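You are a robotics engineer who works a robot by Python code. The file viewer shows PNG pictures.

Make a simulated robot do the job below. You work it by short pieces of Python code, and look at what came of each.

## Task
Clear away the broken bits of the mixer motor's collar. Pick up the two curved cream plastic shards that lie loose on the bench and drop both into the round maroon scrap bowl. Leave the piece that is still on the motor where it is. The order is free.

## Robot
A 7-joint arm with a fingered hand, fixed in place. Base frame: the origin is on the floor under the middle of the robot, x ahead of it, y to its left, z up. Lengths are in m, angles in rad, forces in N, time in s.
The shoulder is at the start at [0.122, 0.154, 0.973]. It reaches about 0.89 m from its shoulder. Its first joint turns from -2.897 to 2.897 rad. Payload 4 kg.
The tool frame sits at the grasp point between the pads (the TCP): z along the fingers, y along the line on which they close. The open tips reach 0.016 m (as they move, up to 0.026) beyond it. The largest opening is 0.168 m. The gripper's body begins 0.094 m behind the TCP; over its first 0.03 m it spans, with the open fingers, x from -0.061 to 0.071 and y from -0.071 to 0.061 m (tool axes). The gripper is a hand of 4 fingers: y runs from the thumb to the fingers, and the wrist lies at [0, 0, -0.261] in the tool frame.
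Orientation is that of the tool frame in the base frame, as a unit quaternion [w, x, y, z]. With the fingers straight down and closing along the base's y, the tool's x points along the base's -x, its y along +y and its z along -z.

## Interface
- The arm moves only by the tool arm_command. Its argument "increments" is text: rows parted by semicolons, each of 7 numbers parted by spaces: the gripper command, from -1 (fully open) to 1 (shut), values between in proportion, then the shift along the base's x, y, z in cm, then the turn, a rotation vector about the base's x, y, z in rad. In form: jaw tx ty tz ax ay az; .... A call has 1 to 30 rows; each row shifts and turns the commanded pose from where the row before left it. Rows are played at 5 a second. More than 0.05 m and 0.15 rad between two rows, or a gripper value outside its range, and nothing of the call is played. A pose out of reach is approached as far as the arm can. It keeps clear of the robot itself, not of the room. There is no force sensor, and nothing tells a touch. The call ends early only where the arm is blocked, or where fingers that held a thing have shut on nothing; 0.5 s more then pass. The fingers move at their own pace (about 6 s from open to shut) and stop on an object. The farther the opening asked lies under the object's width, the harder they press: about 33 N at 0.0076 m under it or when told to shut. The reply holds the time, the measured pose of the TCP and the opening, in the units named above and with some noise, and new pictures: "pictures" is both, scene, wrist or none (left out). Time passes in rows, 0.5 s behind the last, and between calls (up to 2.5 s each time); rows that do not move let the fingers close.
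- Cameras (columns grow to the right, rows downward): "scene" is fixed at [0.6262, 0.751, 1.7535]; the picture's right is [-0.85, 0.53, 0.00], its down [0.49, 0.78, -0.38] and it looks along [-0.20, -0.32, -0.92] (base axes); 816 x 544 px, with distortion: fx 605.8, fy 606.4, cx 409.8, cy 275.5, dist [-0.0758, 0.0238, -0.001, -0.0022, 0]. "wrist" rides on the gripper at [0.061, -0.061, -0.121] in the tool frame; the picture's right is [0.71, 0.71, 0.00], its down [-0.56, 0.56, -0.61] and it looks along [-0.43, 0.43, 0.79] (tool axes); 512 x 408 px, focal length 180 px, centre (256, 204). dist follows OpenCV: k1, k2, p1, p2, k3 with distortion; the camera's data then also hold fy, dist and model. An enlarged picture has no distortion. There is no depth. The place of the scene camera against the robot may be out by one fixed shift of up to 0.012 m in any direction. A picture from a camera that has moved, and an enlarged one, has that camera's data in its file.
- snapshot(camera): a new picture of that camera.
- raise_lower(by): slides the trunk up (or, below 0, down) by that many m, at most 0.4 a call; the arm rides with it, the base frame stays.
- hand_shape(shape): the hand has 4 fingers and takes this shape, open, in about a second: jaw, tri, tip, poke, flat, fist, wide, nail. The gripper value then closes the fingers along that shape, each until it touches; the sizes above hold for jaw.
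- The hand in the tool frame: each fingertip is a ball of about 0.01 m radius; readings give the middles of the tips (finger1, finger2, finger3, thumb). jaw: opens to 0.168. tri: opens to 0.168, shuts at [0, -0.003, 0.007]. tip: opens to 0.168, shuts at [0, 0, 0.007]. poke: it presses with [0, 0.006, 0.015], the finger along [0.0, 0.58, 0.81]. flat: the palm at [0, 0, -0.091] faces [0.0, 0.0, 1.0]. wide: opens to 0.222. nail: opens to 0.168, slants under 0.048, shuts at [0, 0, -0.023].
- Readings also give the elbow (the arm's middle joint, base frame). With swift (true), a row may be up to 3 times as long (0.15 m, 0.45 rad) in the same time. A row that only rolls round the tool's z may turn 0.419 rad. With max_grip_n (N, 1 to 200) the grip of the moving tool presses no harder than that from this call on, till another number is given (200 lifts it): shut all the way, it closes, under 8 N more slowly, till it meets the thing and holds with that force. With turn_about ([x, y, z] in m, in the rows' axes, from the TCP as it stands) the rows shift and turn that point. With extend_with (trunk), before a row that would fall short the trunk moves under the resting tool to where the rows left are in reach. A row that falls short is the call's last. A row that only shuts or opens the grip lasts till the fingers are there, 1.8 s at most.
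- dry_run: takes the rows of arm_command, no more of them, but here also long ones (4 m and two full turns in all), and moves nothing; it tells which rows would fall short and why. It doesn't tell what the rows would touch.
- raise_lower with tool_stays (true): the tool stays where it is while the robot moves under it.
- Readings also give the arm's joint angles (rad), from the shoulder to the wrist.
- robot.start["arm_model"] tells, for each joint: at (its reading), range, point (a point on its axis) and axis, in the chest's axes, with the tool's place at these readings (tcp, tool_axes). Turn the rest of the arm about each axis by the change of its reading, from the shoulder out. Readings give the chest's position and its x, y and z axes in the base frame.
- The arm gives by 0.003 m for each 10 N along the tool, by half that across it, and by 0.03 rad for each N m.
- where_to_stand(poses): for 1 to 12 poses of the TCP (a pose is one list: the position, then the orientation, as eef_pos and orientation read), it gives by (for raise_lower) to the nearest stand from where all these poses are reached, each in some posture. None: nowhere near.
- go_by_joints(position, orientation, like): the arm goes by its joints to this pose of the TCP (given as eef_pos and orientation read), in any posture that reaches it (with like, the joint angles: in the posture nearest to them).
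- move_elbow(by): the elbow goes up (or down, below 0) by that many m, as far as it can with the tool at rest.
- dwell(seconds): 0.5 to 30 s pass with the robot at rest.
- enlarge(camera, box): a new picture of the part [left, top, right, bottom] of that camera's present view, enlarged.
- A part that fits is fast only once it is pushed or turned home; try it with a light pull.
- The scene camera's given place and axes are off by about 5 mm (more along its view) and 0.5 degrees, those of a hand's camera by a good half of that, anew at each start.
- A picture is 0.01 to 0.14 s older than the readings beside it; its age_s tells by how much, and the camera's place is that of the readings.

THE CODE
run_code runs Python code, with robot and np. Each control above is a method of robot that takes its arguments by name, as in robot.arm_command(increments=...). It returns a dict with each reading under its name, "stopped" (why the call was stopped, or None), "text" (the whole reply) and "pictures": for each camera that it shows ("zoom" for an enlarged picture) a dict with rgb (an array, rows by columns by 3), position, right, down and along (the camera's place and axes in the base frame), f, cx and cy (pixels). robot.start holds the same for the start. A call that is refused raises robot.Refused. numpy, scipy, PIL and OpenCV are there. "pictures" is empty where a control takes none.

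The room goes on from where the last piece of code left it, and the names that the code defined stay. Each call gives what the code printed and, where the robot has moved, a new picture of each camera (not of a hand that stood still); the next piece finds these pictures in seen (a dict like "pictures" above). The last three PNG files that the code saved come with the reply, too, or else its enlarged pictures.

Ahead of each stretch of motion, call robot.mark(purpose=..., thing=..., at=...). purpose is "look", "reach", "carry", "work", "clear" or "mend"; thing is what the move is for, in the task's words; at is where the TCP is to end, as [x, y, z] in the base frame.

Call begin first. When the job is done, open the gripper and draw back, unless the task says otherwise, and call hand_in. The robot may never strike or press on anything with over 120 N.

Request:
begin()

```text
The code runs in /workdir/runs/start0.
clock: 0.0
eef_pos: [0.2866, 0.3656, 1.1565]
orientation: [0.0, 0.0, 1.0, 0.0]
finger_gap: 0.1679
shape: jaw
fingertips: [[0.0926, -0.0007, 0.0075], [-0.0007, 0.0933, 0.0074], [-0.0928, -0.0001, 0.0067], [0.0, -0.0928, 0.0067]]
joint angles: [-1.187, 0.281, -0.147, 1.491, 0.0, 1.799, -0.665]
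elbow: [0.1219, 0.1523, 1.3173]
trunk travel left (down, up): [-0.537, 0.053]
chest position: [-0.0011, 0.0007, 1.0527]
chest axes: [[1.0, 0.0004, 0.0], [-0.0004, 1.0, -0.0002], [0.0, 0.0002, 1.0]]
at 0 s; pictures: scene, wrist
```

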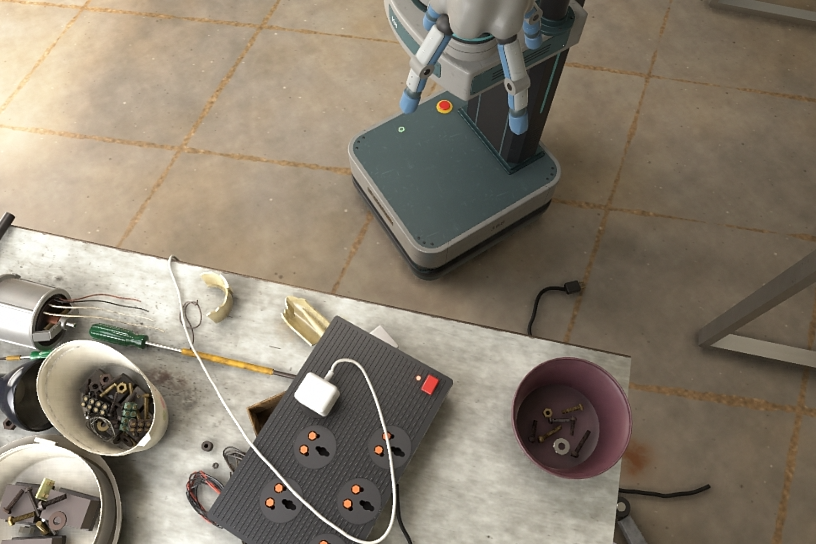

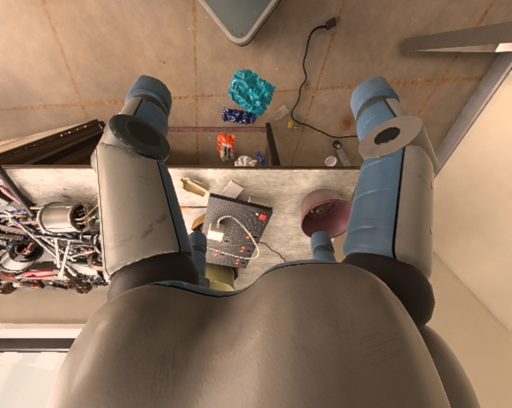

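```python
from PIL import Image
import cv2
print({k:v for k,v in robot.start.items() if k!='pictures'})
for k,p in robot.start['pictures'].items(): print(k,{a:b for a,b in p.items() if a!='rgb'})
Z={}
for n,b in dict(a=[160,245,280,335],b=[255,270,375,360],c=[0,200,408,544]).items():
    r=robot.enlarge(camera='scene',box=b); Z[n]=r['pictures']['zoom']; Image.fromarray(Z[n]['rgb']).save(f'z{n}.png'); print({a:b for a,b in Z[n].items() if a!='rgb'},Z[n]['rgb'].shape)
```

```text
{'stopped': None, 'text': 'clock: 0.0\neef_pos: [0.2866, 0.3656, 1.1565]\norientation: [0.0, 0.0, 1.0, 0.0]\nfinger_gap: 0.1679\nshape: jaw\nfingertips: [[0.0926, -0.0007, 0.0075], [-0.0007, 0.0933, 0.0074], [-0.0928, -0.0001, 0.0067], [0.0, -0.0928, 0.0067]]\njoint angles: [-1.187, 0.281, -0.147, 1.491, 0.0, 1.799, -0.665]\nelbow: [0.1219, 0.1523, 1.3173]\ntrunk travel left (down, up): [-0.537, 0.053]\nchest position: [-0.0011, 0.0007, 1.0527]\nchest axes: [[1.0, 0.0004, 0.0], [-0.0004, 1.0, -0.0002], [0.0, 0.0002, 1.0]]', 'clock': 0.0, 'eef_pos': [0.2866, 0.3656, 1.1565], 'orientation': [0.0, 0.0, 1.0, 0.0], 'finger_gap': 0.1679, 'shape': 'jaw', 'fingertips': [[0.0926, -0.0007, 0.0075], [-0.0007, 0.0933, 0.0074], [-0.0928, -0.0001, 0.0067], [0.0, -0.0928, 0.0067]], 'joint angles': [-1.187, 0.281, -0.147, 1.491, 0.0, 1.799, -0.665], 'elbow': [0.1219, 0.1523, 1.3173], 'trunk travel left (down, up)': [-0.537, 0.053], 'chest position': [-0.0011, 0.0007, 1.0527], 'chest axes': [[1.0, 0.0004, 0.0], [-0.0004, 1.0, -0.0002], [0.0, 0.0002, 1.0]], 'arm_model': {'at': [-1.18682, 0.28047, -0.14678, 1.48981, -0.00017, 1.79856, -0.6648], 'range': [[-2.86234, 2.86234], [-2.35619, 2.35619], [-1.46608, 2.05949], [0.03491, 2.56563], [-1.46608, 1.46608], [-2.00713, 2.00713], [-3.00197, 3.00197]], 'point': [[0.06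, -0.0002, -0.1597], [0.1222, 0.1537, -0.0797], [0.1222, 0.1537, 0.0001], [0.1205, 0.1515, 0.2648], [0.2425, 0.3073, 0.3476], [0.2875, 0.3647, 0.3645], [0.2875, 0.3647, 0.2945]], 'axis': [[0.0, 0.0002, -1.0], [0.0, 0.0002, -1.0], [-0.7873, 0.6166, 0.0001], [-0.7873, 0.6166, 0.0001], [0.1392, 0.178, -0.9741], [-0.7873, 0.6165, 0.0001], [0.0, 0.0002, -1.0]], 'slides': [False, False, False, False, False, False, False], 'tcp': [0.2875, 0.3648, 0.1038], 'tool_axes': [[-1.0, -0.0004, 0.0], [-0.0004, 1.0, 0.0002], [0.0, 0.0002, -1.0]]}}
scene {'position': array([0.6262, 0.751 , 1.7535]), 'right': array([-0.8456,  0.5338,  0.    ]), 'down': array([ 0.4934,  0.7817, -0.3814]), 'along': array([-0.2036, -0.3226, -0.9244]), 'f': 605.8, 'cx': 409.8, 'cy': 275.5, 'fy': 606.4, 'dist': array([-0.0758,  0.0238, -0.001 , -0.0022,  0.    ]), 'model': 'radial', 'age_s': 0.077}
wrist {'position': array([0.2259, 0.3035, 1.2771]), 'right': array([-0.7076,  0.7066,  0.001 ]), 'down': array([0.5579, 0.5577, 0.6145]), 'along': array([ 0.4337,  0.4354, -0.7889]), 'f': 179.6, 'cx': 256.0, 'cy': 204.0, 'age_s': 0.04}
{'position': array([0.6262, 0.751 , 1.7535]), 'right': array([-0.8456,  0.5338,  0.    ]), 'down': array([ 0.4934,  0.7817, -0.3814]), 'along': array([-0.2036, -0.3226, -0.9244]), 'f': 3611.4, 'cx': 1548.0, 'cy': 182.7, 'age_s': 0.077} (542, 816, 3)
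{'position': array([0.6262, 0.751 , 1.7535]), 'right': array([-0.8456,  0.5338,  0.    ]), 'down': array([ 0.4934,  0.7817, -0.3814]), 'along': array([-0.2036, -0.3226, -0.9244]), 'f': 3628.3, 'cx': 977.9, 'cy': 32.9, 'age_s': 0.077} (542, 816, 3)
{'position': array([0.6262, 0.751 , 1.7535]), 'right': array([-0.8456,  0.5338,  0.    ]), 'down': array([ 0.4934,  0.7817, -0.3814]), 'along': array([-0.2036, -0.3226, -0.9244]), 'f': 919.4, 'cx': 658.1, 'cy': 117.3, 'age_s': 0.077} (542, 816, 3)
at 0 s; pictures: za.png, zb.png, zc.png
```

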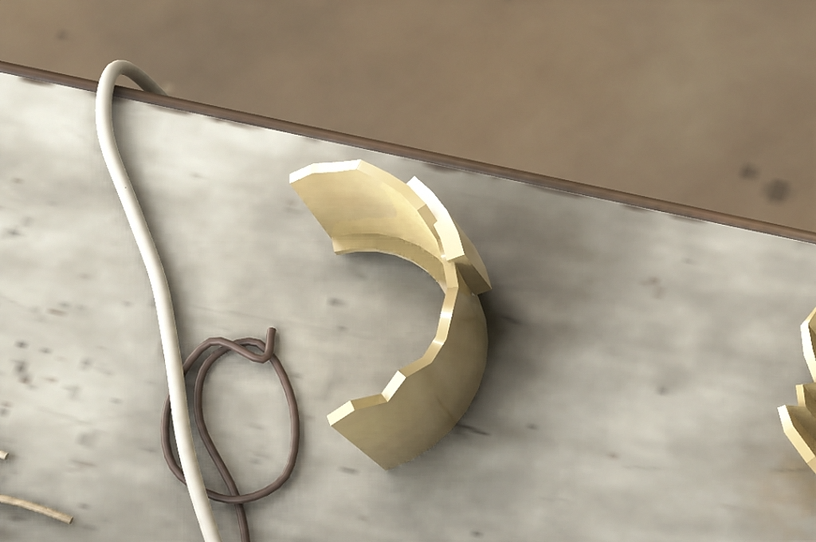

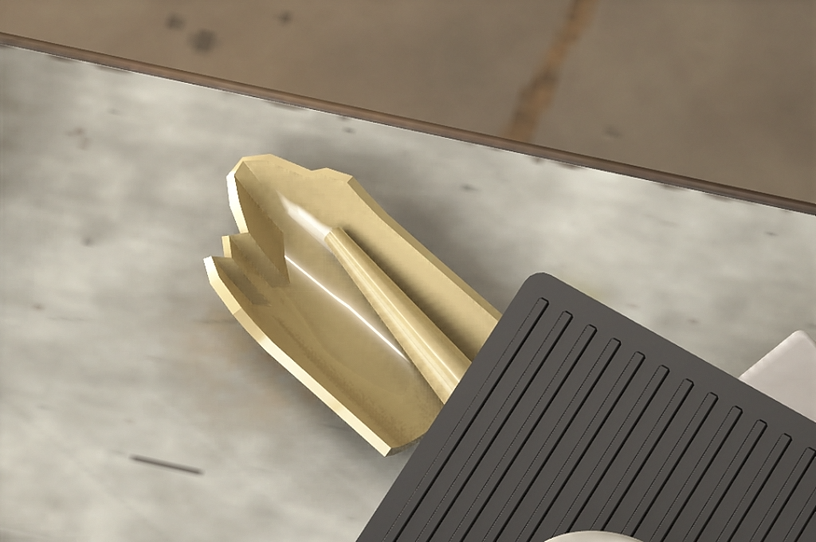

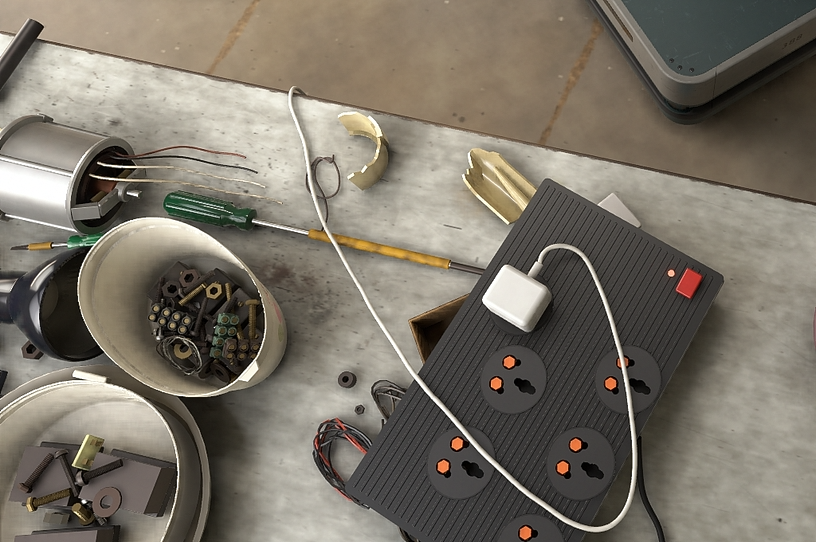

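```python
for n,b in dict(d=[165,160,285,256],e=[285,165,365,245],f=[0,160,130,290]).items():
    r=robot.enlarge(camera='wrist',box=b); Z[n]=r['pictures']['zoom']; Image.fromarray(Z[n]['rgb']).save(f'z{n}.png'); print({a:b for a,b in Z[n].items() if a!='rgb'},Z[n]['rgb'].shape)
```

```text
{'position': array([0.2259, 0.3035, 1.2771]), 'right': array([-0.7076,  0.7066,  0.001 ]), 'down': array([0.5579, 0.5577, 0.6145]), 'along': array([ 0.4337,  0.4354, -0.7889]), 'f': 763.4, 'cx': 387.8, 'cy': 187.0, 'age_s': 0.04} (408, 512, 3)
{'position': array([0.2259, 0.3035, 1.2771]), 'right': array([-0.7076,  0.7066,  0.001 ]), 'down': array([0.5579, 0.5577, 0.6145]), 'along': array([ 0.4337,  0.4354, -0.7889]), 'f': 916.1, 'cx': -95.9, 'cy': 198.9, 'age_s': 0.04} (408, 512, 3)
{'position': array([0.2259, 0.3035, 1.2771]), 'right': array([-0.7076,  0.7066,  0.001 ]), 'down': array([0.5579, 0.5577, 0.6145]), 'along': array([ 0.4337,  0.4354, -0.7889]), 'f': 563.8, 'cx': 803.4, 'cy': 138.1, 'age_s': 0.04} (408, 512, 3)
at 0 s; pictures: zd.png, ze.png, zf.png
```

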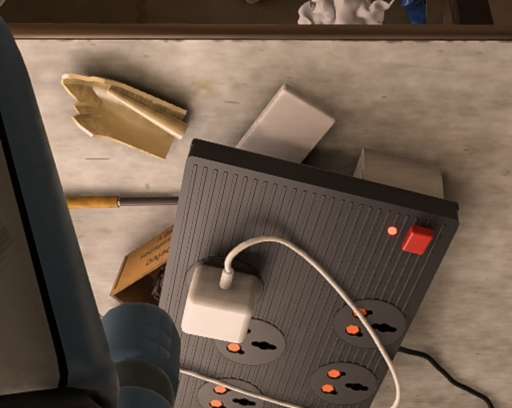

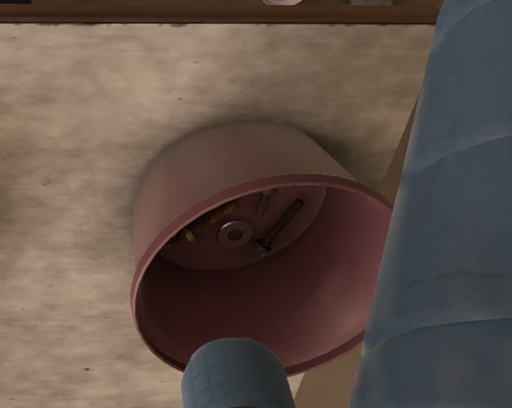

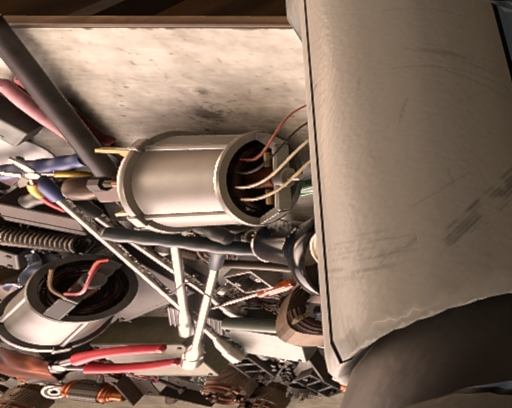

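```python
def ray(p,uv):
    u,v=uv
    if 'dist' in p:
        K=np.array([[p['f'],0,p['cx']],[0,p['fy'],p['cy']],[0,0,1]])
        x,y=cv2.undistortPoints(np.array([[[u,v]]],float),K,np.array(p['dist']))[0,0]
    else: x,y=(u-p['cx'])/p['f'],(v-p['cy'])/p['f']
    d=x*np.array(p['right'])+y*np.array(p['down'])+np.array(p['along'])
    return np.array(p['position']),d/np.linalg.norm(d)
def tri(*obs):
    A=np.zeros((3,3));b=np.zeros(3);R=[ray(p,uv) for p,uv in obs]
    for o,d in R:
        M=np.eye(3)-np.outer(d,d);A+=M;b+=M@o
    X=np.linalg.solve(A,b)
    return X.round(4),[round(float(np.linalg.norm(np.cross(X-o,d))),4) for o,d in R]
def onz(p,uv,z):
    o,d=ray(p,uv);return (o+d*(z-o[2])/d[2]).round(4)
def proj(p,X):
    d=np.array(X)-p['position'];x,y,z=d@p['right'],d@p['down'],d@p['along']
    return np.array([p['cx']+p['f']*x/z,p['cy']+p['f']*y/z])
for n,a,b in [('corner',(388,455),(165,157)),('tipL',(207,260),(73,118)),('line1',(133,458),(85,158)),('line2',(202,471),(108,158)),('ps corner',(538,273),(190,155)),('ribend',(335,233),(96,89)),('top',(243,158),(64,75)),('box',(800,331),(285,87))]:
    print(n,tri((Z['b'],a),(Z['d'],b)))
for n,a,b in [('led',(671,273),(392,230)),('ps2',(722,279),(458,222)),('yellow end',(449,264),(118,202)),('cardb',(409,321),(110,293))]:
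    print(n,tri((Z['c'],a),(Z['d'],b)))
for n,b in dict(g=[490,345,660,490]).items():
    r=robot.enlarge(camera='scene',box=b); Z[n]=r['pictures']['zoom']; Image.fromarray(Z[n]['rgb']).save(f'z{n}.png')
for n,b in dict(h=[172,168,222,208]).items():
    r=robot.enlarge(camera='wrist',box=b); Z[n]=r['pictures']['zoom']; Image.fromarray(Z[n]['rgb']).resize((1024,816),Image.LANCZOS).save(f'z{n}.png')
```

```text
corner (array([0.6152, 0.4304, 0.7687]), [0.0037, 0.0037])
tipL (array([0.631 , 0.3557, 0.7747]), [0.0046, 0.0046])
line1 (array([0.677 , 0.3872, 0.7519]), [0.0038, 0.0038])
line2 (array([0.6622, 0.4011, 0.7528]), [0.0035, 0.0035])
ps corner (array([0.557 , 0.4271, 0.827 ]), [0.0041, 0.0041])
ribend (array([0.5987, 0.3593, 0.7648]), [0.0006, 0.0006])
top (array([0.6076, 0.3309, 0.7673]), [0.0049, 0.0049])
box (array([0.4979, 0.4589, 0.7634]), [0.0035, 0.0035])
led (array([0.5014, 0.5816, 0.8292]), [0.0021, 0.0021])
ps2 (array([0.4607, 0.6138, 0.8267]), [0.0018, 0.0018])
yellow end (array([0.6922, 0.432 , 0.7589]), [0.0037, 0.0037])
cardb (array([0.752 , 0.4754, 0.7979]), [0.0033, 0.0033])
at 0 s; pictures: zg.png, zh.png
```

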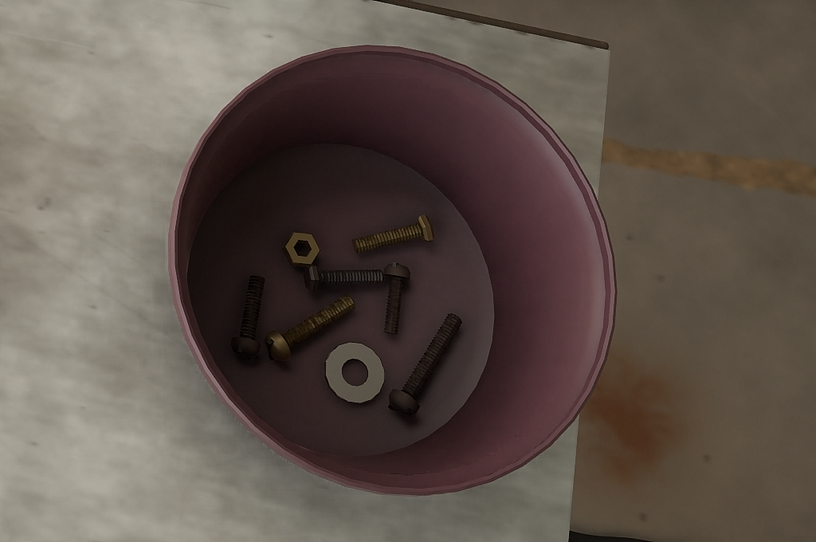

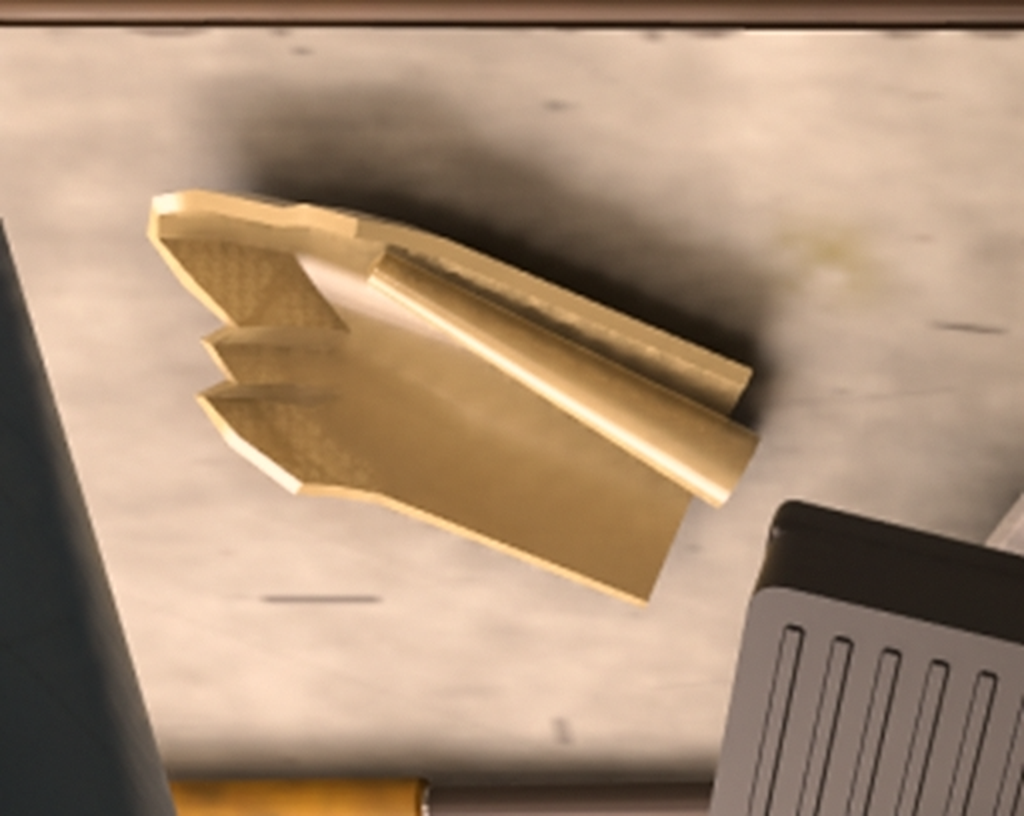

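```python
zb=0.752
print('A bottom',[onz(Z['a'],uv,zb) for uv in [(335,253),(390,256),(440,285),(388,470),(440,440),(478,385),(487,335),(490,290)]])
for z in (0.775,0.785,0.795,0.805):
    print(z,[onz(Z['a'],uv,z)[:2] for uv in [(291,180),(358,165),(410,195),(450,260),(447,320),(400,378),(331,420),(413,180),(457,258)]])
h=lambda u,v:(u/2,v/2)
for n,a,b in [('corner',(388,455),h(648,603)),('tipL',(207,260),h(198,398)),('tipM',(224,238),h(203,342)),('tipT',(229,178),h(150,232)),('line1',(133,458),h(263,598)),('line2',(202,471),h(380,600)),('ribend',(335,233),h(378,266)),('fold',(287,258),h(348,330)),('step',(352,180),h(357,225)),('dot',(467,187),h(556,105)),('dot2',(348,130),h(301,50))]:
    print(n,tri((Z['b'],a),(Z['h'],b)))
print('B far corner',[onz(Z['h'],h(752,372),z) for z in (0.76,0.765,0.77)], onz(Z['h'],h(740,470),0.765))
print('washer',tri((Z['g'],(355,372)),(Z['e'],(235,234))))
for z in (0.81,0.82,0.83,0.84):
    for n,pts in (('g',[(360,45),(172,230),(400,494),(616,290),(520,100),(230,105),(230,400),(550,435)]),('e',[(133,300),(160,238),(230,190),(300,174),(380,195),(160,355),(320,362)])):
        P=np.array([onz(Z[n],uv,z)[:2] for uv in pts]);s=np.linalg.lstsq(np.c_[2*P,np.ones(len(P))],(P**2).sum(1),rcond=None)[0]
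        print(z,n,s[:2].round(4),np.sqrt(s[2]+s[:2]@s[:2]).round(4))
print('edge',onz(Z['a'],(0,72),zb),onz(Z['b'],(815,214),zb),onz(Z['h'],h(0,28),zb),onz(Z['h'],h(1000,28),zb))
for n,b in dict(i=[380,0,590,140]).items():
    r=robot.enlarge(camera='scene',box=b); Z[n]=r['pictures']['zoom']; Image.fromarray(Z[n]['rgb']).save(f'z{n}.png')
from scipy.spatial.transform import Rotation as Rot
def Rq(q): return Rot.from_quat([q[1],q[2],q[3],q[0]]).as_matrix()
s=robot.start
for t in s['fingertips']:
    X=np.array(s['eef_pos'])+Rq(s['orientation'])@t; print(X,proj(Z['i'],X))
```

```text
A bottom [array([0.723 , 0.2279, 0.752 ]), array([0.7095, 0.2375, 0.752 ]), array([0.701 , 0.2539, 0.752 ]), array([0.7387, 0.298 , 0.752 ]), array([0.722 , 0.2977, 0.752 ]), array([0.7052, 0.2883, 0.752 ]), array([0.6961, 0.2756, 0.752 ]), array([0.6891, 0.2632, 0.752 ])]
0.775 [array([0.7219, 0.2121]), array([0.7032, 0.2182]), array([0.6944, 0.235 ]), array([0.6934, 0.2598]), array([0.7022, 0.2762]), array([0.7213, 0.285 ]), array([0.7435, 0.2861]), array([0.6916, 0.2312]), array([0.6914, 0.2603])]
0.785 [array([0.7209, 0.2176]), array([0.7024, 0.2236]), array([0.6937, 0.2403]), array([0.6927, 0.2648]), array([0.7015, 0.281 ]), array([0.7204, 0.2898]), array([0.7423, 0.2908]), array([0.691 , 0.2365]), array([0.6908, 0.2653])]
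0.795 [array([0.7199, 0.2231]), array([0.7016, 0.2291]), array([0.693 , 0.2456]), array([0.692 , 0.2698]), array([0.7007, 0.2859]), array([0.7194, 0.2946]), array([0.7411, 0.2956]), array([0.6903, 0.2418]), array([0.6901, 0.2703])]
0.805 [array([0.7189, 0.2286]), array([0.7009, 0.2345]), array([0.6923, 0.2508]), array([0.6913, 0.2748]), array([0.6999, 0.2907]), array([0.7184, 0.2993]), array([0.7399, 0.3003]), array([0.6896, 0.2471]), array([0.6894, 0.2753])]
corner (array([0.6152, 0.4314, 0.7715]), [0.0038, 0.0038])
tipL (array([0.6312, 0.3549, 0.7737]), [0.0042, 0.0042])
tipM (array([0.624 , 0.3501, 0.7701]), [0.0042, 0.0042])
tipT (array([0.6142, 0.3335, 0.7671]), [0.0043, 0.0043])
line1 (array([0.6769, 0.3875, 0.7525]), [0.0039, 0.0039])
line2 (array([0.6618, 0.402 , 0.7538]), [0.0041, 0.0041])
ribend (array([0.5962, 0.3632, 0.7638]), [0.0042, 0.0042])
fold (array([0.6105, 0.3648, 0.7653]), [0.006, 0.006])
step (array([0.5847, 0.3556, 0.774 ]), [0.0041, 0.0041])
dot (array([0.5564, 0.368 , 0.7557]), [0.0042, 0.0042])
dot2 (array([0.5773, 0.3338, 0.755 ]), [0.0045, 0.0045])
B far corner [array([0.5694, 0.4218, 0.76  ]), array([0.5661, 0.4207, 0.765 ]), array([0.5628, 0.4195, 0.77  ])] [0.5834 0.4307 0.765 ]
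washer (array([0.3599, 0.7851, 0.7604]), [0.0009, 0.0009])
0.81 g [0.3306 0.7557] 0.0935
0.81 e [0.3559 0.7969] 0.096
0.82 g [0.3337 0.7556] 0.0925
0.82 e [0.3531 0.7864] 0.0939
0.83 g [0.3368 0.7556] 0.0915
0.83 e [0.3503 0.7758] 0.0919
0.84 g [0.34   0.7555] 0.0905
0.84 e [0.3475 0.7652] 0.0898
edge [0.7839 0.1197 0.752 ] [0.4765 0.4245 0.752 ] [0.6062 0.3018 0.752 ] [0.4946 0.4134 0.752 ]
[0.194  0.3649 1.149 ] [586.23292245 214.9053368 ]
[0.2873 0.4589 1.1491] [528.30667413 531.79568083]
[0.3794 0.3655 1.1498] [128.38710222 453.51859461]
[0.2866 0.2728 1.1498] [211.64142954 148.75508865]
at 0 s; pictures: zi.png
```

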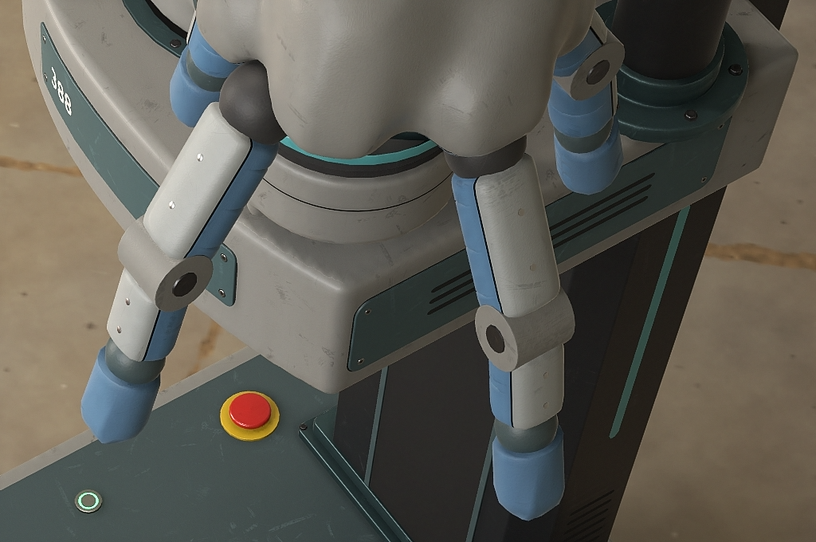

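```python
from scipy.optimize import least_squares
def corr(p,kind,x):
    q=dict(p);B=np.array([p['right'],p['down'],p['along']]).T
    e=x[:6] if kind=='s' else x[6:12]
    B2=B@Rot.from_rotvec(e[3:]).as_matrix()
    q['position']=np.array(p['position'])+B@e[:3];q['right'],q['down'],q['along']=B2.T
    return q
KIND={k:'s' for k in 'abcgi'};KIND.update({k:'w' for k in 'defh'})
TR={}
for n,a,b in [('corner',(388,455),h(648,603)),('tipL',(207,260),h(198,398)),('tipM',(224,238),h(203,342)),('tipT',(229,178),h(150,232)),('_line1',(133,458),h(263,598)),('_line2',(202,471),h(380,600)),('ribend',(335,233),h(378,266)),('step',(352,180),h(357,225)),('_dot',(467,187),h(556,105)),('_dot2',(348,130),h(301,50))]:
    TR[n]=[('b',a),('h',b)]
for n,a,b in [('led',(671,273),(392,230)),('yellow end',(449,264),(118,202)),('cardb',(409,321),(110,293))]: TR[n]=[('c',a),('d',b)]
TR['washer']=[('g',(355,372)),('e',(235,234))]
KN=[]
for t,uv in zip(s['fingertips'],[(586,168),(528,490),(113,415),(197,103)]):
    KN.append(('i',uv,np.array(s['eef_pos'])+Rq(s['orientation'])@t,0.004))
def BA(verbose=True):
    names=list(TR);X0=np.concatenate([tri(*[(Z[k],uv) for k,uv in TR[n]])[0] for n in names])
    def res(x):
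        C={k:corr(Z[k],KIND[k],x) for k in KIND};r=[x[:3]/0.007,x[3:6]/0.006,x[6:9]/0.002,x[9:12]/0.0035]
        for i,n in enumerate(names):
            X=x[13+3*i:16+3*i]
            for k,uv in TR[n]:
                d=(X-C[k]['position'])@C[k]['along'];r.append((proj(C[k],X)-uv)/C[k]['f']*d/(0.0005+0.0007*d))
            if n[0]=='_': r.append([(X[2]-x[12])/0.0003])
        for k,uv,X,sg in KN:
            d=(X-C[k]['position'])@C[k]['along'];r.append((proj(C[k],X)-uv)/C[k]['f']*d/sg)
        return np.concatenate(r)
    o=least_squares(res,np.r_[np.zeros(12),0.752,X0],loss='soft_l1',f_scale=2,x_scale=0.003);x=o.x
    if verbose:
        print('scene',x[:6].round(4),'wrist',x[6:12].round(4),'bench',x[12].round(4),'+-',np.sqrt(np.linalg.inv(o.jac.T@o.jac)[12,12]).round(4),'cost',o.cost)
        for i,n in enumerate(names): print(n,x[13+3*i:16+3*i].round(4))
    return x,{k:corr(Z[k],KIND[k],x) for k in KIND},{n:x[13+3*i:16+3*i] for i,n in enumerate(names)}
xc,C,PT=BA();zb=xc[12]
print('A bottom',[onz(C['a'],uv,zb) for uv in [(335,253),(390,256),(440,285),(388,470),(440,440),(478,385),(487,335),(490,290)]])
print('A top',[onz(C['a'],uv,zb+0.042)[:2] for uv in [(291,180),(358,165),(410,195),(450,260),(447,320),(400,378),(331,420),(413,180),(457,258)]])
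for uv in [(485,150),(525,335),(526,432),(528,490)]:
    o,d=ray(C['i'],uv);X=o+d*(0.2866-o[0])/d[0];print('finger',(Rq(s['orientation']).T@(X-s['eef_pos'])).round(4))
R0=Rq([0,0,1,0])
def Ryaw(deg): return Rot.from_euler('z',deg,degrees=True).as_matrix()@R0
def rows_from(P,Rs,G):
    out=[]
    for i in range(1,len(P)):
        d=(P[i]-P[i-1])*100;a=Rot.from_matrix(Rs[i]@Rs[i-1].T).as_rotvec()
        out.append('%.3f %.3f %.3f %.3f %.4f %.4f %.4f'%(G[i] if hasattr(G,'__len__') else G,*d,*a))
    return '; '.join(out)
def bez(ctrl,t):
    c=[np.array(p,float) for p in ctrl]
    while len(c)>1: c=[a*(1-t)+b*t for a,b in zip(c[:-1],c[1:])]
    return c[0]
def path(ctrl,Ra,Rb,n,rot=(0,1)):
    T=np.linspace(0,1,400);Q=np.array([bez(ctrl,t) for t in T]);L=np.r_[0,np.cumsum(np.linalg.norm(np.diff(Q,axis=0),axis=1))]
    u=np.linspace(0,1,n+1);sm=u*u*(3-2*u)
    P=np.array([bez(ctrl,t) for t in np.interp(sm*L[-1],L,T)])
    rv=Rot.from_matrix(Rb@Ra.T).as_rotvec();w=np.clip((u-rot[0])/(rot[1]-rot[0]),0,1);w=w*w*(3-2*w)
    return P,[Rot.from_rotvec(rv*k).as_matrix()@Ra for k in w]
P,Rs=path([s['eef_pos'],[0.705,0.28,0.95],[0.705,0.28,0.78]],R0,Ryaw(-105),24)
print(robot.dry_run(increments=rows_from(P,Rs,0))['text'])
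```

```text
scene [ 0.0017  0.0074  0.0051 -0.0055  0.0008  0.0039] wrist [-0.0002  0.     -0.0001  0.0002  0.0006 -0.0006] bench 0.7424 +- 0.0065 cost 2.5006722063129754
corner [0.6207 0.437  0.7604]
tipL [0.6366 0.3594 0.7627]
tipM [0.6294 0.3546 0.7588]
tipT [0.6196 0.3378 0.7555]
_line1 [0.6824 0.3924 0.7424]
_line2 [0.6677 0.4071 0.7424]
ribend [0.6015 0.3679 0.7518]
step [0.59   0.3601 0.762 ]
_dot [0.5616 0.3728 0.7424]
_dot2 [0.5824 0.3381 0.7424]
led [0.5062 0.5896 0.8185]
yellow end [0.6979 0.4373 0.7489]
cardb [0.7576 0.4809 0.7898]
washer [0.3632 0.7959 0.7482]
A bottom [array([0.7257, 0.2368, 0.7424]), array([0.7123, 0.2464, 0.7424]), array([0.7038, 0.2628, 0.7424]), array([0.7418, 0.3066, 0.7424]), array([0.725 , 0.3064, 0.7424]), array([0.7082, 0.2971, 0.7424]), array([0.699 , 0.2845, 0.7424]), array([0.692 , 0.2722, 0.7424])]
A top [array([0.7226, 0.2312]), array([0.7043, 0.2373]), array([0.6957, 0.2538]), array([0.6949, 0.2781]), array([0.7036, 0.2941]), array([0.7224, 0.3027]), array([0.7441, 0.3035]), array([0.693 , 0.2501]), array([0.6929, 0.2786])]
finger [ 0.      0.046  -0.0954]
finger [ 0.      0.0777 -0.0498]
finger [ 0.      0.0878 -0.0153]
finger [0.     0.0948 0.006 ]
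every row is in reach
fingertips at the last pose, as now bent (base frame): [[0.73, 0.369, 0.773], [0.796, 0.255, 0.773], [0.682, 0.19, 0.773], [0.616, 0.304, 0.773]]
at 0 s; pictures: scene, wrist
```

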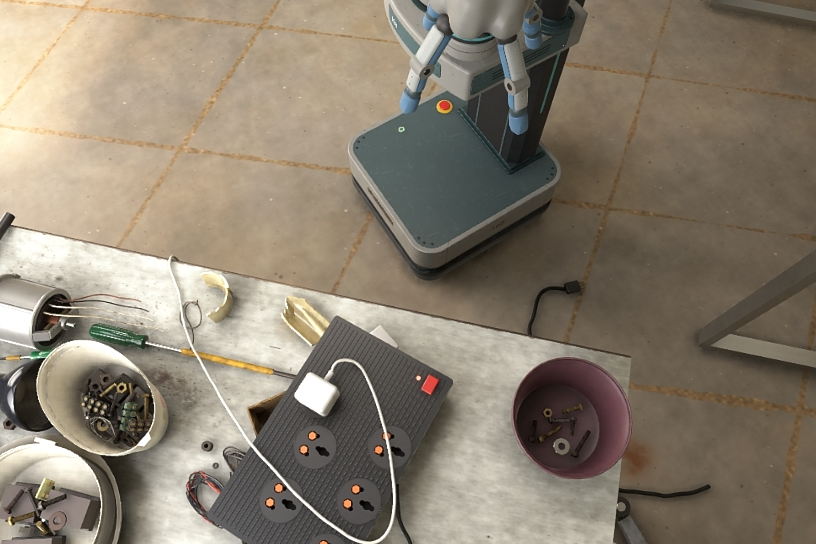

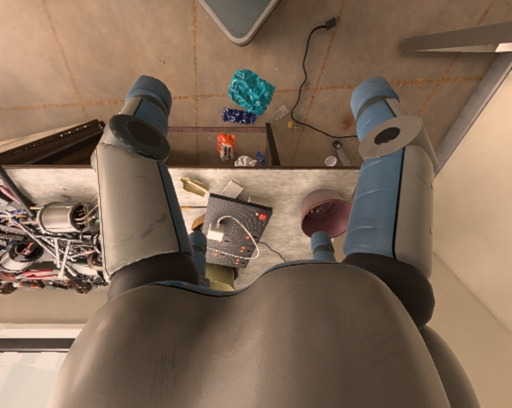

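```python
robot.mark(purpose='reach',thing='curved cream plastic shard standing on the bench',at=[0.703,0.283,0.78])
r=robot.hand_shape(shape='tip');print(r['text'])
cur=dict(p=np.array([0.2866,0.3656,1.1565]),R=R0)
def gv(w): return 1-2*w/0.168
def go(ctrl,Rb,n,G,rot=(0,1),dry=False,**kw):
    P,Rs=path([cur['p']]+list(ctrl),cur['R'],Rb,n,rot)
    inc=rows_from(P,Rs,G)
    if dry: return print(robot.dry_run(increments=inc)['text'])
    r=robot.arm_command(increments=inc,**kw);cur['p']=P[-1];cur['R']=Rb;print(r['text']);return r
r=go([[0.45,0.33,1.07],[0.58,0.305,0.96]],Ryaw(-78),14,np.linspace(-1,-0.15,15))
```

```text
clock: 0.9
eef_pos: [0.2868, 0.3656, 1.1564]
orientation: [0.0, 0.0, 1.0, 0.0]
finger_gap: 0.1679
shape: tip
fingertips: [[0.1197, 0.0002, -0.01], [-0.0007, 0.0933, 0.0074], [-0.12, -0.0003, -0.0096], [0.0, -0.0928, 0.0067]]
joint angles: [-1.187, 0.281, -0.147, 1.489, 0.0, 1.798, -0.665]
elbow: [0.1193, 0.1479, 1.3153]
trunk travel left (down, up): [-0.537, 0.053]
chest position: [-0.0011, 0.0007, 1.0527]
chest axes: [[1.0, -0.0001, 0.0], [0.0001, 1.0, -0.0002], [0.0, 0.0002, 1.0]]
clock: 4.2
eef_pos: [0.5819, 0.3042, 0.9602]
orientation: [-0.001, 0.63, 0.776, 0.0]
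finger_gap: 0.0954
shape: tip
fingertips: [[0.1244, 0.0002, -0.0132], [-0.0009, 0.0571, 0.0063], [-0.124, 0.0001, -0.0128], [-0.0009, -0.0568, 0.0069]]
joint angles: [-0.869, 0.471, 0.534, 1.299, -0.01, 1.309, 0.201]
elbow: [0.3194, 0.1925, 1.2602]
joints allow a turn about the tool's z of: [4.014, -3.316]
trunk travel left (down, up): [-0.537, 0.053]
chest position: [-0.0011, 0.0008, 1.0527]
chest axes: [[1.0, 0.0, 0.0001], [0.0, 1.0, -0.0003], [-0.0001, 0.0003, 1.0]]
at 4 s; pictures: scene, wrist
```

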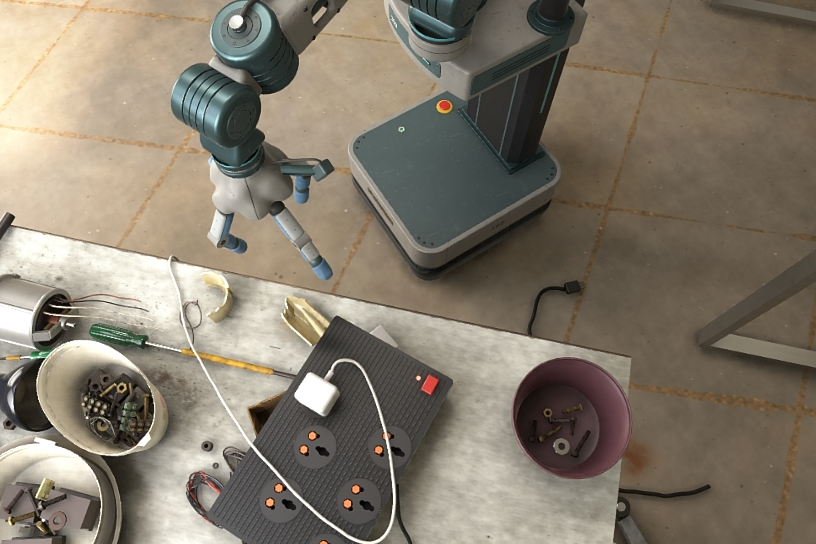

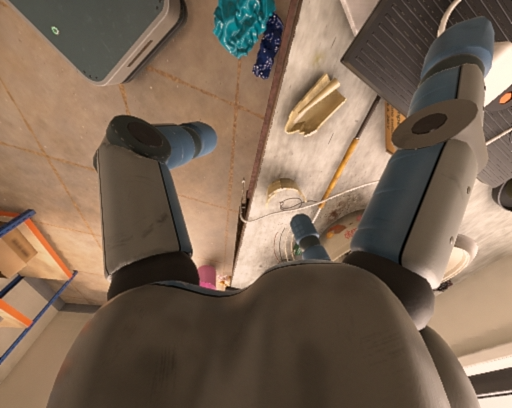

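```python
def zoom(n,cam,b):
    r=robot.enlarge(camera=cam,box=b); Z[n]=r['pictures']['zoom'];KIND[n]=cam[0];im=Image.fromarray(Z[n]['rgb'])
    (im.resize((1024,816),Image.LANCZOS) if cam=='wrist' else im).save(f'z{n}.png');return r
r1=zoom('j','wrist',[265,55,385,151]);zoom('k','wrist',[250,162,325,222]);zoom('l','scene',[170,150,380,290]);
```

```text
at 4 s; pictures: zj.png, zk.png, zl.png
```

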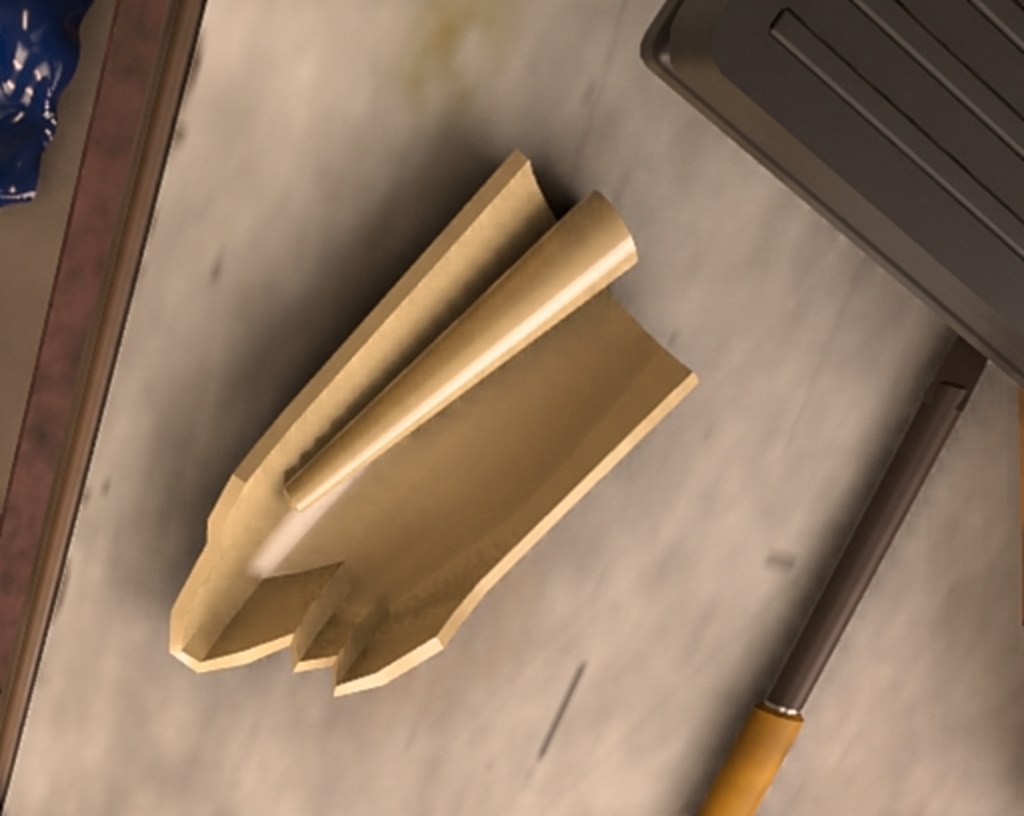

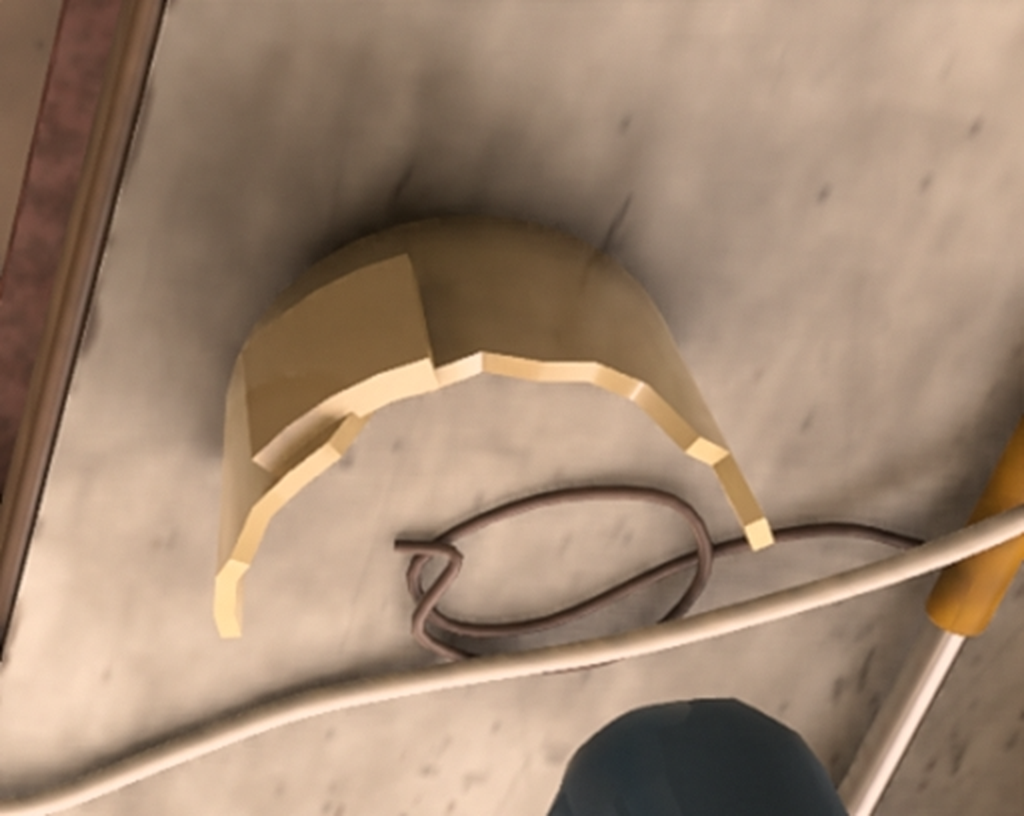

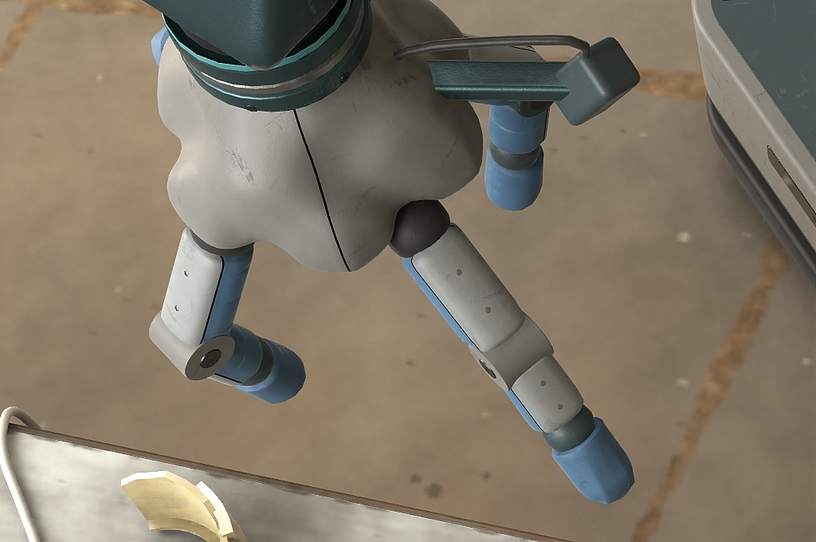

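```python
for n,uv in dict(corner=(698,380),tipL=(335,695),tipM=(294,671),_line1=(541,757),_line2=(583,661),ribend=(291,500),step=(240,478),_dot=(216,268),_dot2=(106,487)).items(): TR[n].append(('j',h(*uv)))
TR['yellow end'].append(('j',h(782,716)))
TR['corner2']=[('h',h(751,369)),('j',h(518,150))]
TR['ribtop']=[('h',h(741,471)),('j',h(620,222))]
TR['step2']=[('h',h(298,492)),('j',h(443,647))]
TR['Aend1']=[('a',(290,179)),('k',h(231,637))]
TR['Aend2']=[('a',(330,420)),('k',h(764,546))]
TR['Atab1']=[('a',(414,177)),('k',h(254,459))]
TR['Atab2']=[('a',(464,255)),('k',h(430,358))]
TR['Atab3']=[('a',(491,289)),('k',h(406,254))]
TR['wire']=[('a',(272,329)),('k',h(395,545))]
TR['_Ascr']=[('a',(488,433)),('k',h(630,197))]
TR['_Adot']=[('a',(539,437)),('k',h(625,123))]
TR['groove']=[('b',(543,299)),('j',h(779,20))]
TR['A3']=[('a',(402,374)),('k',h(698,444))]
for i,uv in [(0,(604,476)),(1,(279,377)),(3,(513,185))]:
    KN.append(('l',uv,np.array(r['eef_pos'])+Rq(r['orientation'])@r['fingertips'][i],0.003))
xc,C,PT=BA();zb=xc[12]
for n in TR: print(n,[ (proj(C[k],PT[n])-uv).round(1).tolist() for k,uv in TR[n]])
for k,uv,X,sg in KN: print(k,proj(C[k],X)-uv)
print('A bottom',[onz(C['a'],uv,zb) for uv in [(335,253),(390,256),(440,285),(388,470),(440,440),(478,385),(487,335)]])
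print('A top',[onz(C['k'],h(*uv),PT['Aend2'][2])[:2] for uv in [(231,637),(260,515),(345,435),(480,362),(595,375),(640,392),(705,452),(764,546)]])
```

```text
scene [ 0.0015  0.0066  0.0044 -0.008   0.0006  0.003 ] wrist [-0.0012  0.0039  0.0008 -0.005   0.0027 -0.0015] bench 0.7496 +- 0.0027 cost 10.42781248496499
corner [0.6226 0.4408 0.7675]
tipL [0.6382 0.3637 0.7697]
tipM [0.6309 0.3589 0.7658]
tipT [0.6211 0.3423 0.7626]
_line1 [0.6835 0.3969 0.7496]
_line2 [0.6686 0.4113 0.7496]
ribend [0.6036 0.372  0.7587]
step [0.592  0.3646 0.769 ]
_dot [0.5635 0.3772 0.7496]
_dot2 [0.5843 0.3428 0.7496]
led [0.5083 0.5921 0.8253]
yellow end [0.6988 0.4415 0.7567]
cardb [0.758  0.4846 0.7974]
washer [0.3662 0.7971 0.7559]
corner2 [0.574  0.4264 0.7623]
ribtop [0.594  0.4384 0.7595]
step2 [0.6392 0.3846 0.7743]
Aend1 [0.7234 0.2373 0.7928]
Aend2 [0.7435 0.3139 0.8026]
Atab1 [0.6928 0.2589 0.7986]
Atab2 [0.6913 0.2879 0.7987]
Atab3 [0.6913 0.2876 0.7705]
wire [0.7522 0.2551 0.7509]
_Ascr [0.7133 0.3173 0.7496]
_Adot [0.7012 0.3229 0.7495]
groove [0.5667 0.444  0.8253]
A3 [0.7207 0.3135 0.8041]
corner [[-0.9, 1.1], [-1.0, 0.5], [-0.3, -0.8]]
tipL [[-1.1, -0.6], [-0.1, -0.4], [0.3, -0.3]]
tipM [[-0.8, -0.7], [-0.1, -0.6], [0.4, -0.1]]
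tipT [[-0.6, -0.4], [0.3, -0.0]]
_line1 [[-0.0, -0.2], [0.9, 0.1], [-0.2, 0.3]]
_line2 [[1.3, 1.2], [0.2, -1.5], [0.3, 0.6]]
ribend [[-1.2, 0.4], [-0.9, -0.1], [0.1, -0.6]]
step [[-1.1, 0.7], [0.3, 0.8], [-0.6, -0.3]]
_dot [[1.4, 0.8], [0.2, 0.0], [-0.2, 0.4]]
_dot2 [[0.8, 0.5], [-0.1, 0.6], [-0.4, 0.1]]
led [[0.2, 0.0], [-0.2, 0.0]]
yellow end [[-0.0, 0.0], [0.1, 0.2], [-0.2, -0.0]]
cardb [[-0.3, -0.2], [0.3, -0.0]]
washer [[-0.7, 0.1], [0.3, -0.0]]
corner2 [[0.1, 0.1], [-0.0, 0.0]]
ribtop [[0.7, 0.8], [-0.5, 0.1]]
step2 [[-0.4, -0.3], [0.2, -0.1]]
Aend1 [[0.3, 0.4], [-0.1, 0.1]]
Aend2 [[0.9, 0.7], [-0.2, 0.4]]
Atab1 [[0.9, 0.9], [-0.3, 0.4]]
Atab2 [[1.0, 0.7], [-0.2, 0.4]]
Atab3 [[0.7, 0.5], [-0.1, 0.3]]
wire [[0.7, 0.6], [-0.2, 0.3]]
_Ascr [[0.4, 1.0], [-0.3, 0.1]]
_Adot [[-4.5, -8.6], [2.1, -1.4]]
groove [[1.1, -0.2], [0.1, 0.3]]
A3 [[1.9, 1.3], [-0.4, 0.8]]
i [-4.10330819  0.68266059]
i [-4.17168868 -2.44026894]
i [ 7.5729417  -4.99698139]
i [6.94256114 0.11610449]
l [ 1.59293329 -1.46684318]
l [-0.26300942 -5.40188511]
l [-3.12932088  1.31526413]
A bottom [array([0.7266, 0.2422, 0.7496]), array([0.7133, 0.2518, 0.7496]), array([0.7048, 0.268 , 0.7496]), array([0.7425, 0.3115, 0.7496]), array([0.7259, 0.3113, 0.7496]), array([0.7092, 0.3021, 0.7496]), array([0.7001, 0.2895, 0.7496])]
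A top [array([0.7162, 0.2411]), array([0.699 , 0.2561]), array([0.6935, 0.273 ]), array([0.6929, 0.2943]), array([0.7034, 0.3065]), array([0.7093, 0.3104]), array([0.7235, 0.3138]), array([0.7434, 0.3141])]
at 4 s; pictures: none, as the robot has not moved
```

```python
del TR['_Adot']
def overlay(p,rd,name,sc=2,extra=[]):
    im=cv2.resize(p['rgb'],None,fx=sc,fy=sc,interpolation=cv2.INTER_CUBIC)
    for q,col in ((p,(255,0,0)),(corr(p,'w',xc),(0,255,0))):
        for t in rd['fingertips']:
            X=np.array(rd['eef_pos'])+Rq(rd['orientation'])@t;d=X-q['position'];d/=np.linalg.norm(d)
            a=np.cross(d,[1,0,0]);a/=np.linalg.norm(a);b=np.cross(d,a)
            pts=np.array([proj(q,X+0.01*(a*np.cos(k)+b*np.sin(k)))*sc for k in np.linspace(0,6.28,30)]).astype(np.int32)
            cv2.polylines(im,[pts],True,col,1)
        for X in extra: cv2.circle(im,tuple((proj(q,X)*sc).astype(int).tolist()),3,col,-1)
    Image.fromarray(im).save(name)
overlay(s['pictures']['wrist'],s,'o0.png');overlay(seen['wrist'],r,'o1.png')
```

```text
at 4 s; pictures: o0.png, o1.png
```

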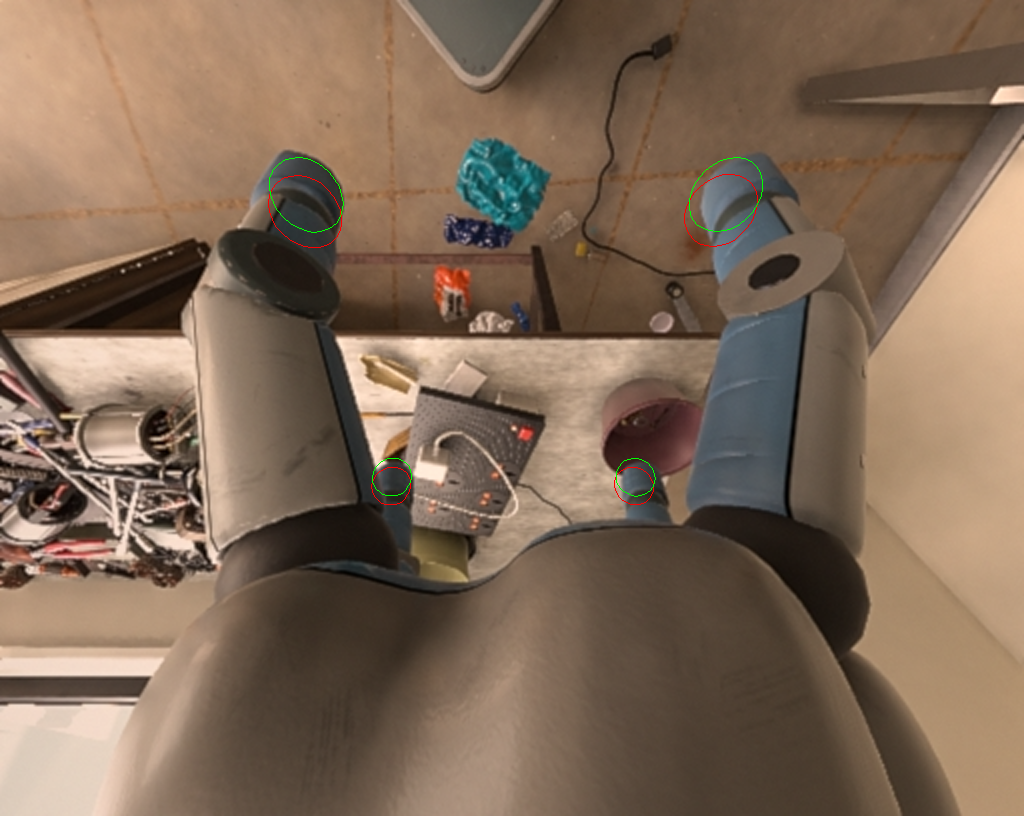

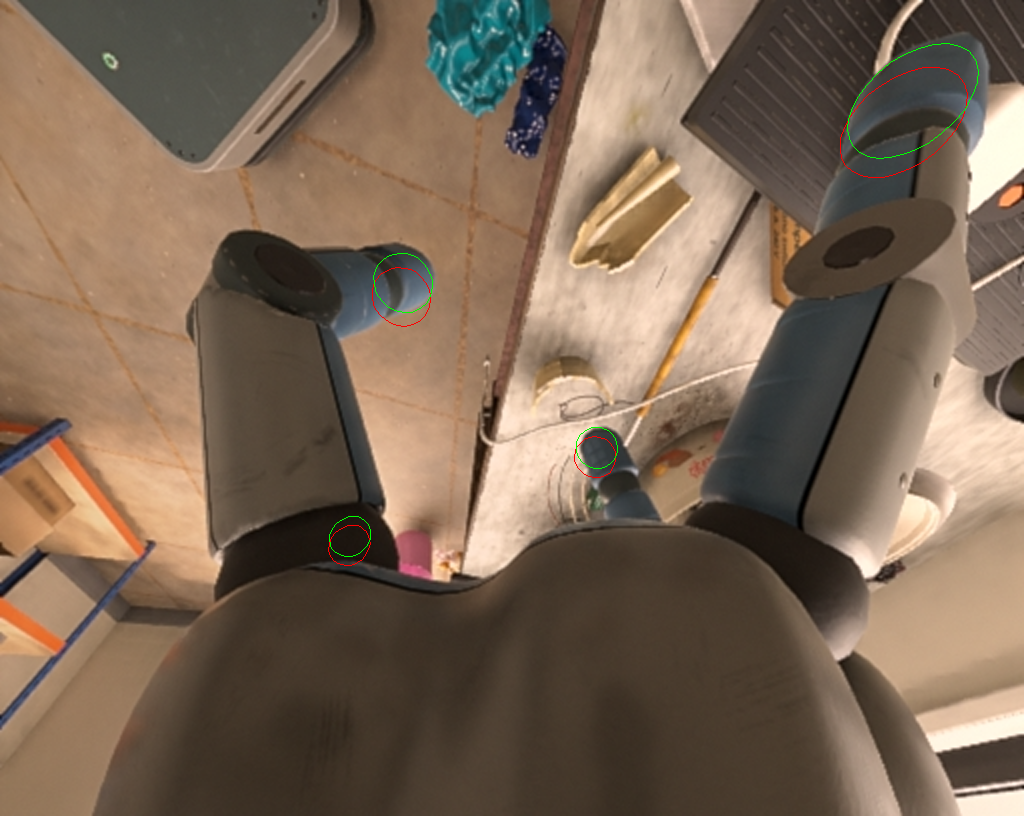

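```python
gA=np.array([0.697,0.2945,0.786])
robot.mark(purpose='reach',thing='curved cream plastic shard standing on the bench',at=gA.tolist())
G=np.r_[np.linspace(-0.15,gv(0.032),10),[gv(0.032)]*6]
r=go([gA+[0,0,0.115],gA+[0,0,0.105],gA],Ryaw(-113),15,G,rot=(0,0.65),max_grip_n=10)
zoom('m','wrist',[186,130,326,242]);zoom('n','scene',[130,230,310,350]);
```

```text
clock: 7.5
eef_pos: [0.6991, 0.2947, 0.7856]
orientation: [0.0, 0.834, 0.552, 0.0]
finger_gap: 0.0313
shape: tip
fingertips: [[0.1244, 0.0002, -0.0132], [0.0002, 0.025, 0.0075], [-0.124, 0.0001, -0.0128], [-0.0007, -0.026, 0.0069]]
joint angles: [-0.654, 0.291, 1.241, 0.654, 0.0, 1.246, 0.764]
elbow: [0.4321, 0.192, 1.1041]
joints allow a turn about the tool's z of: [2.269, -3.84]
trunk travel left (down, up): [-0.537, 0.053]
chest position: [-0.001, 0.0007, 1.0525]
chest axes: [[1.0, 0.0, -0.0001], [0.0, 1.0, -0.0002], [0.0001, 0.0002, 1.0]]
at 8 s; pictures: scene, wrist, zm.png, zn.png
```

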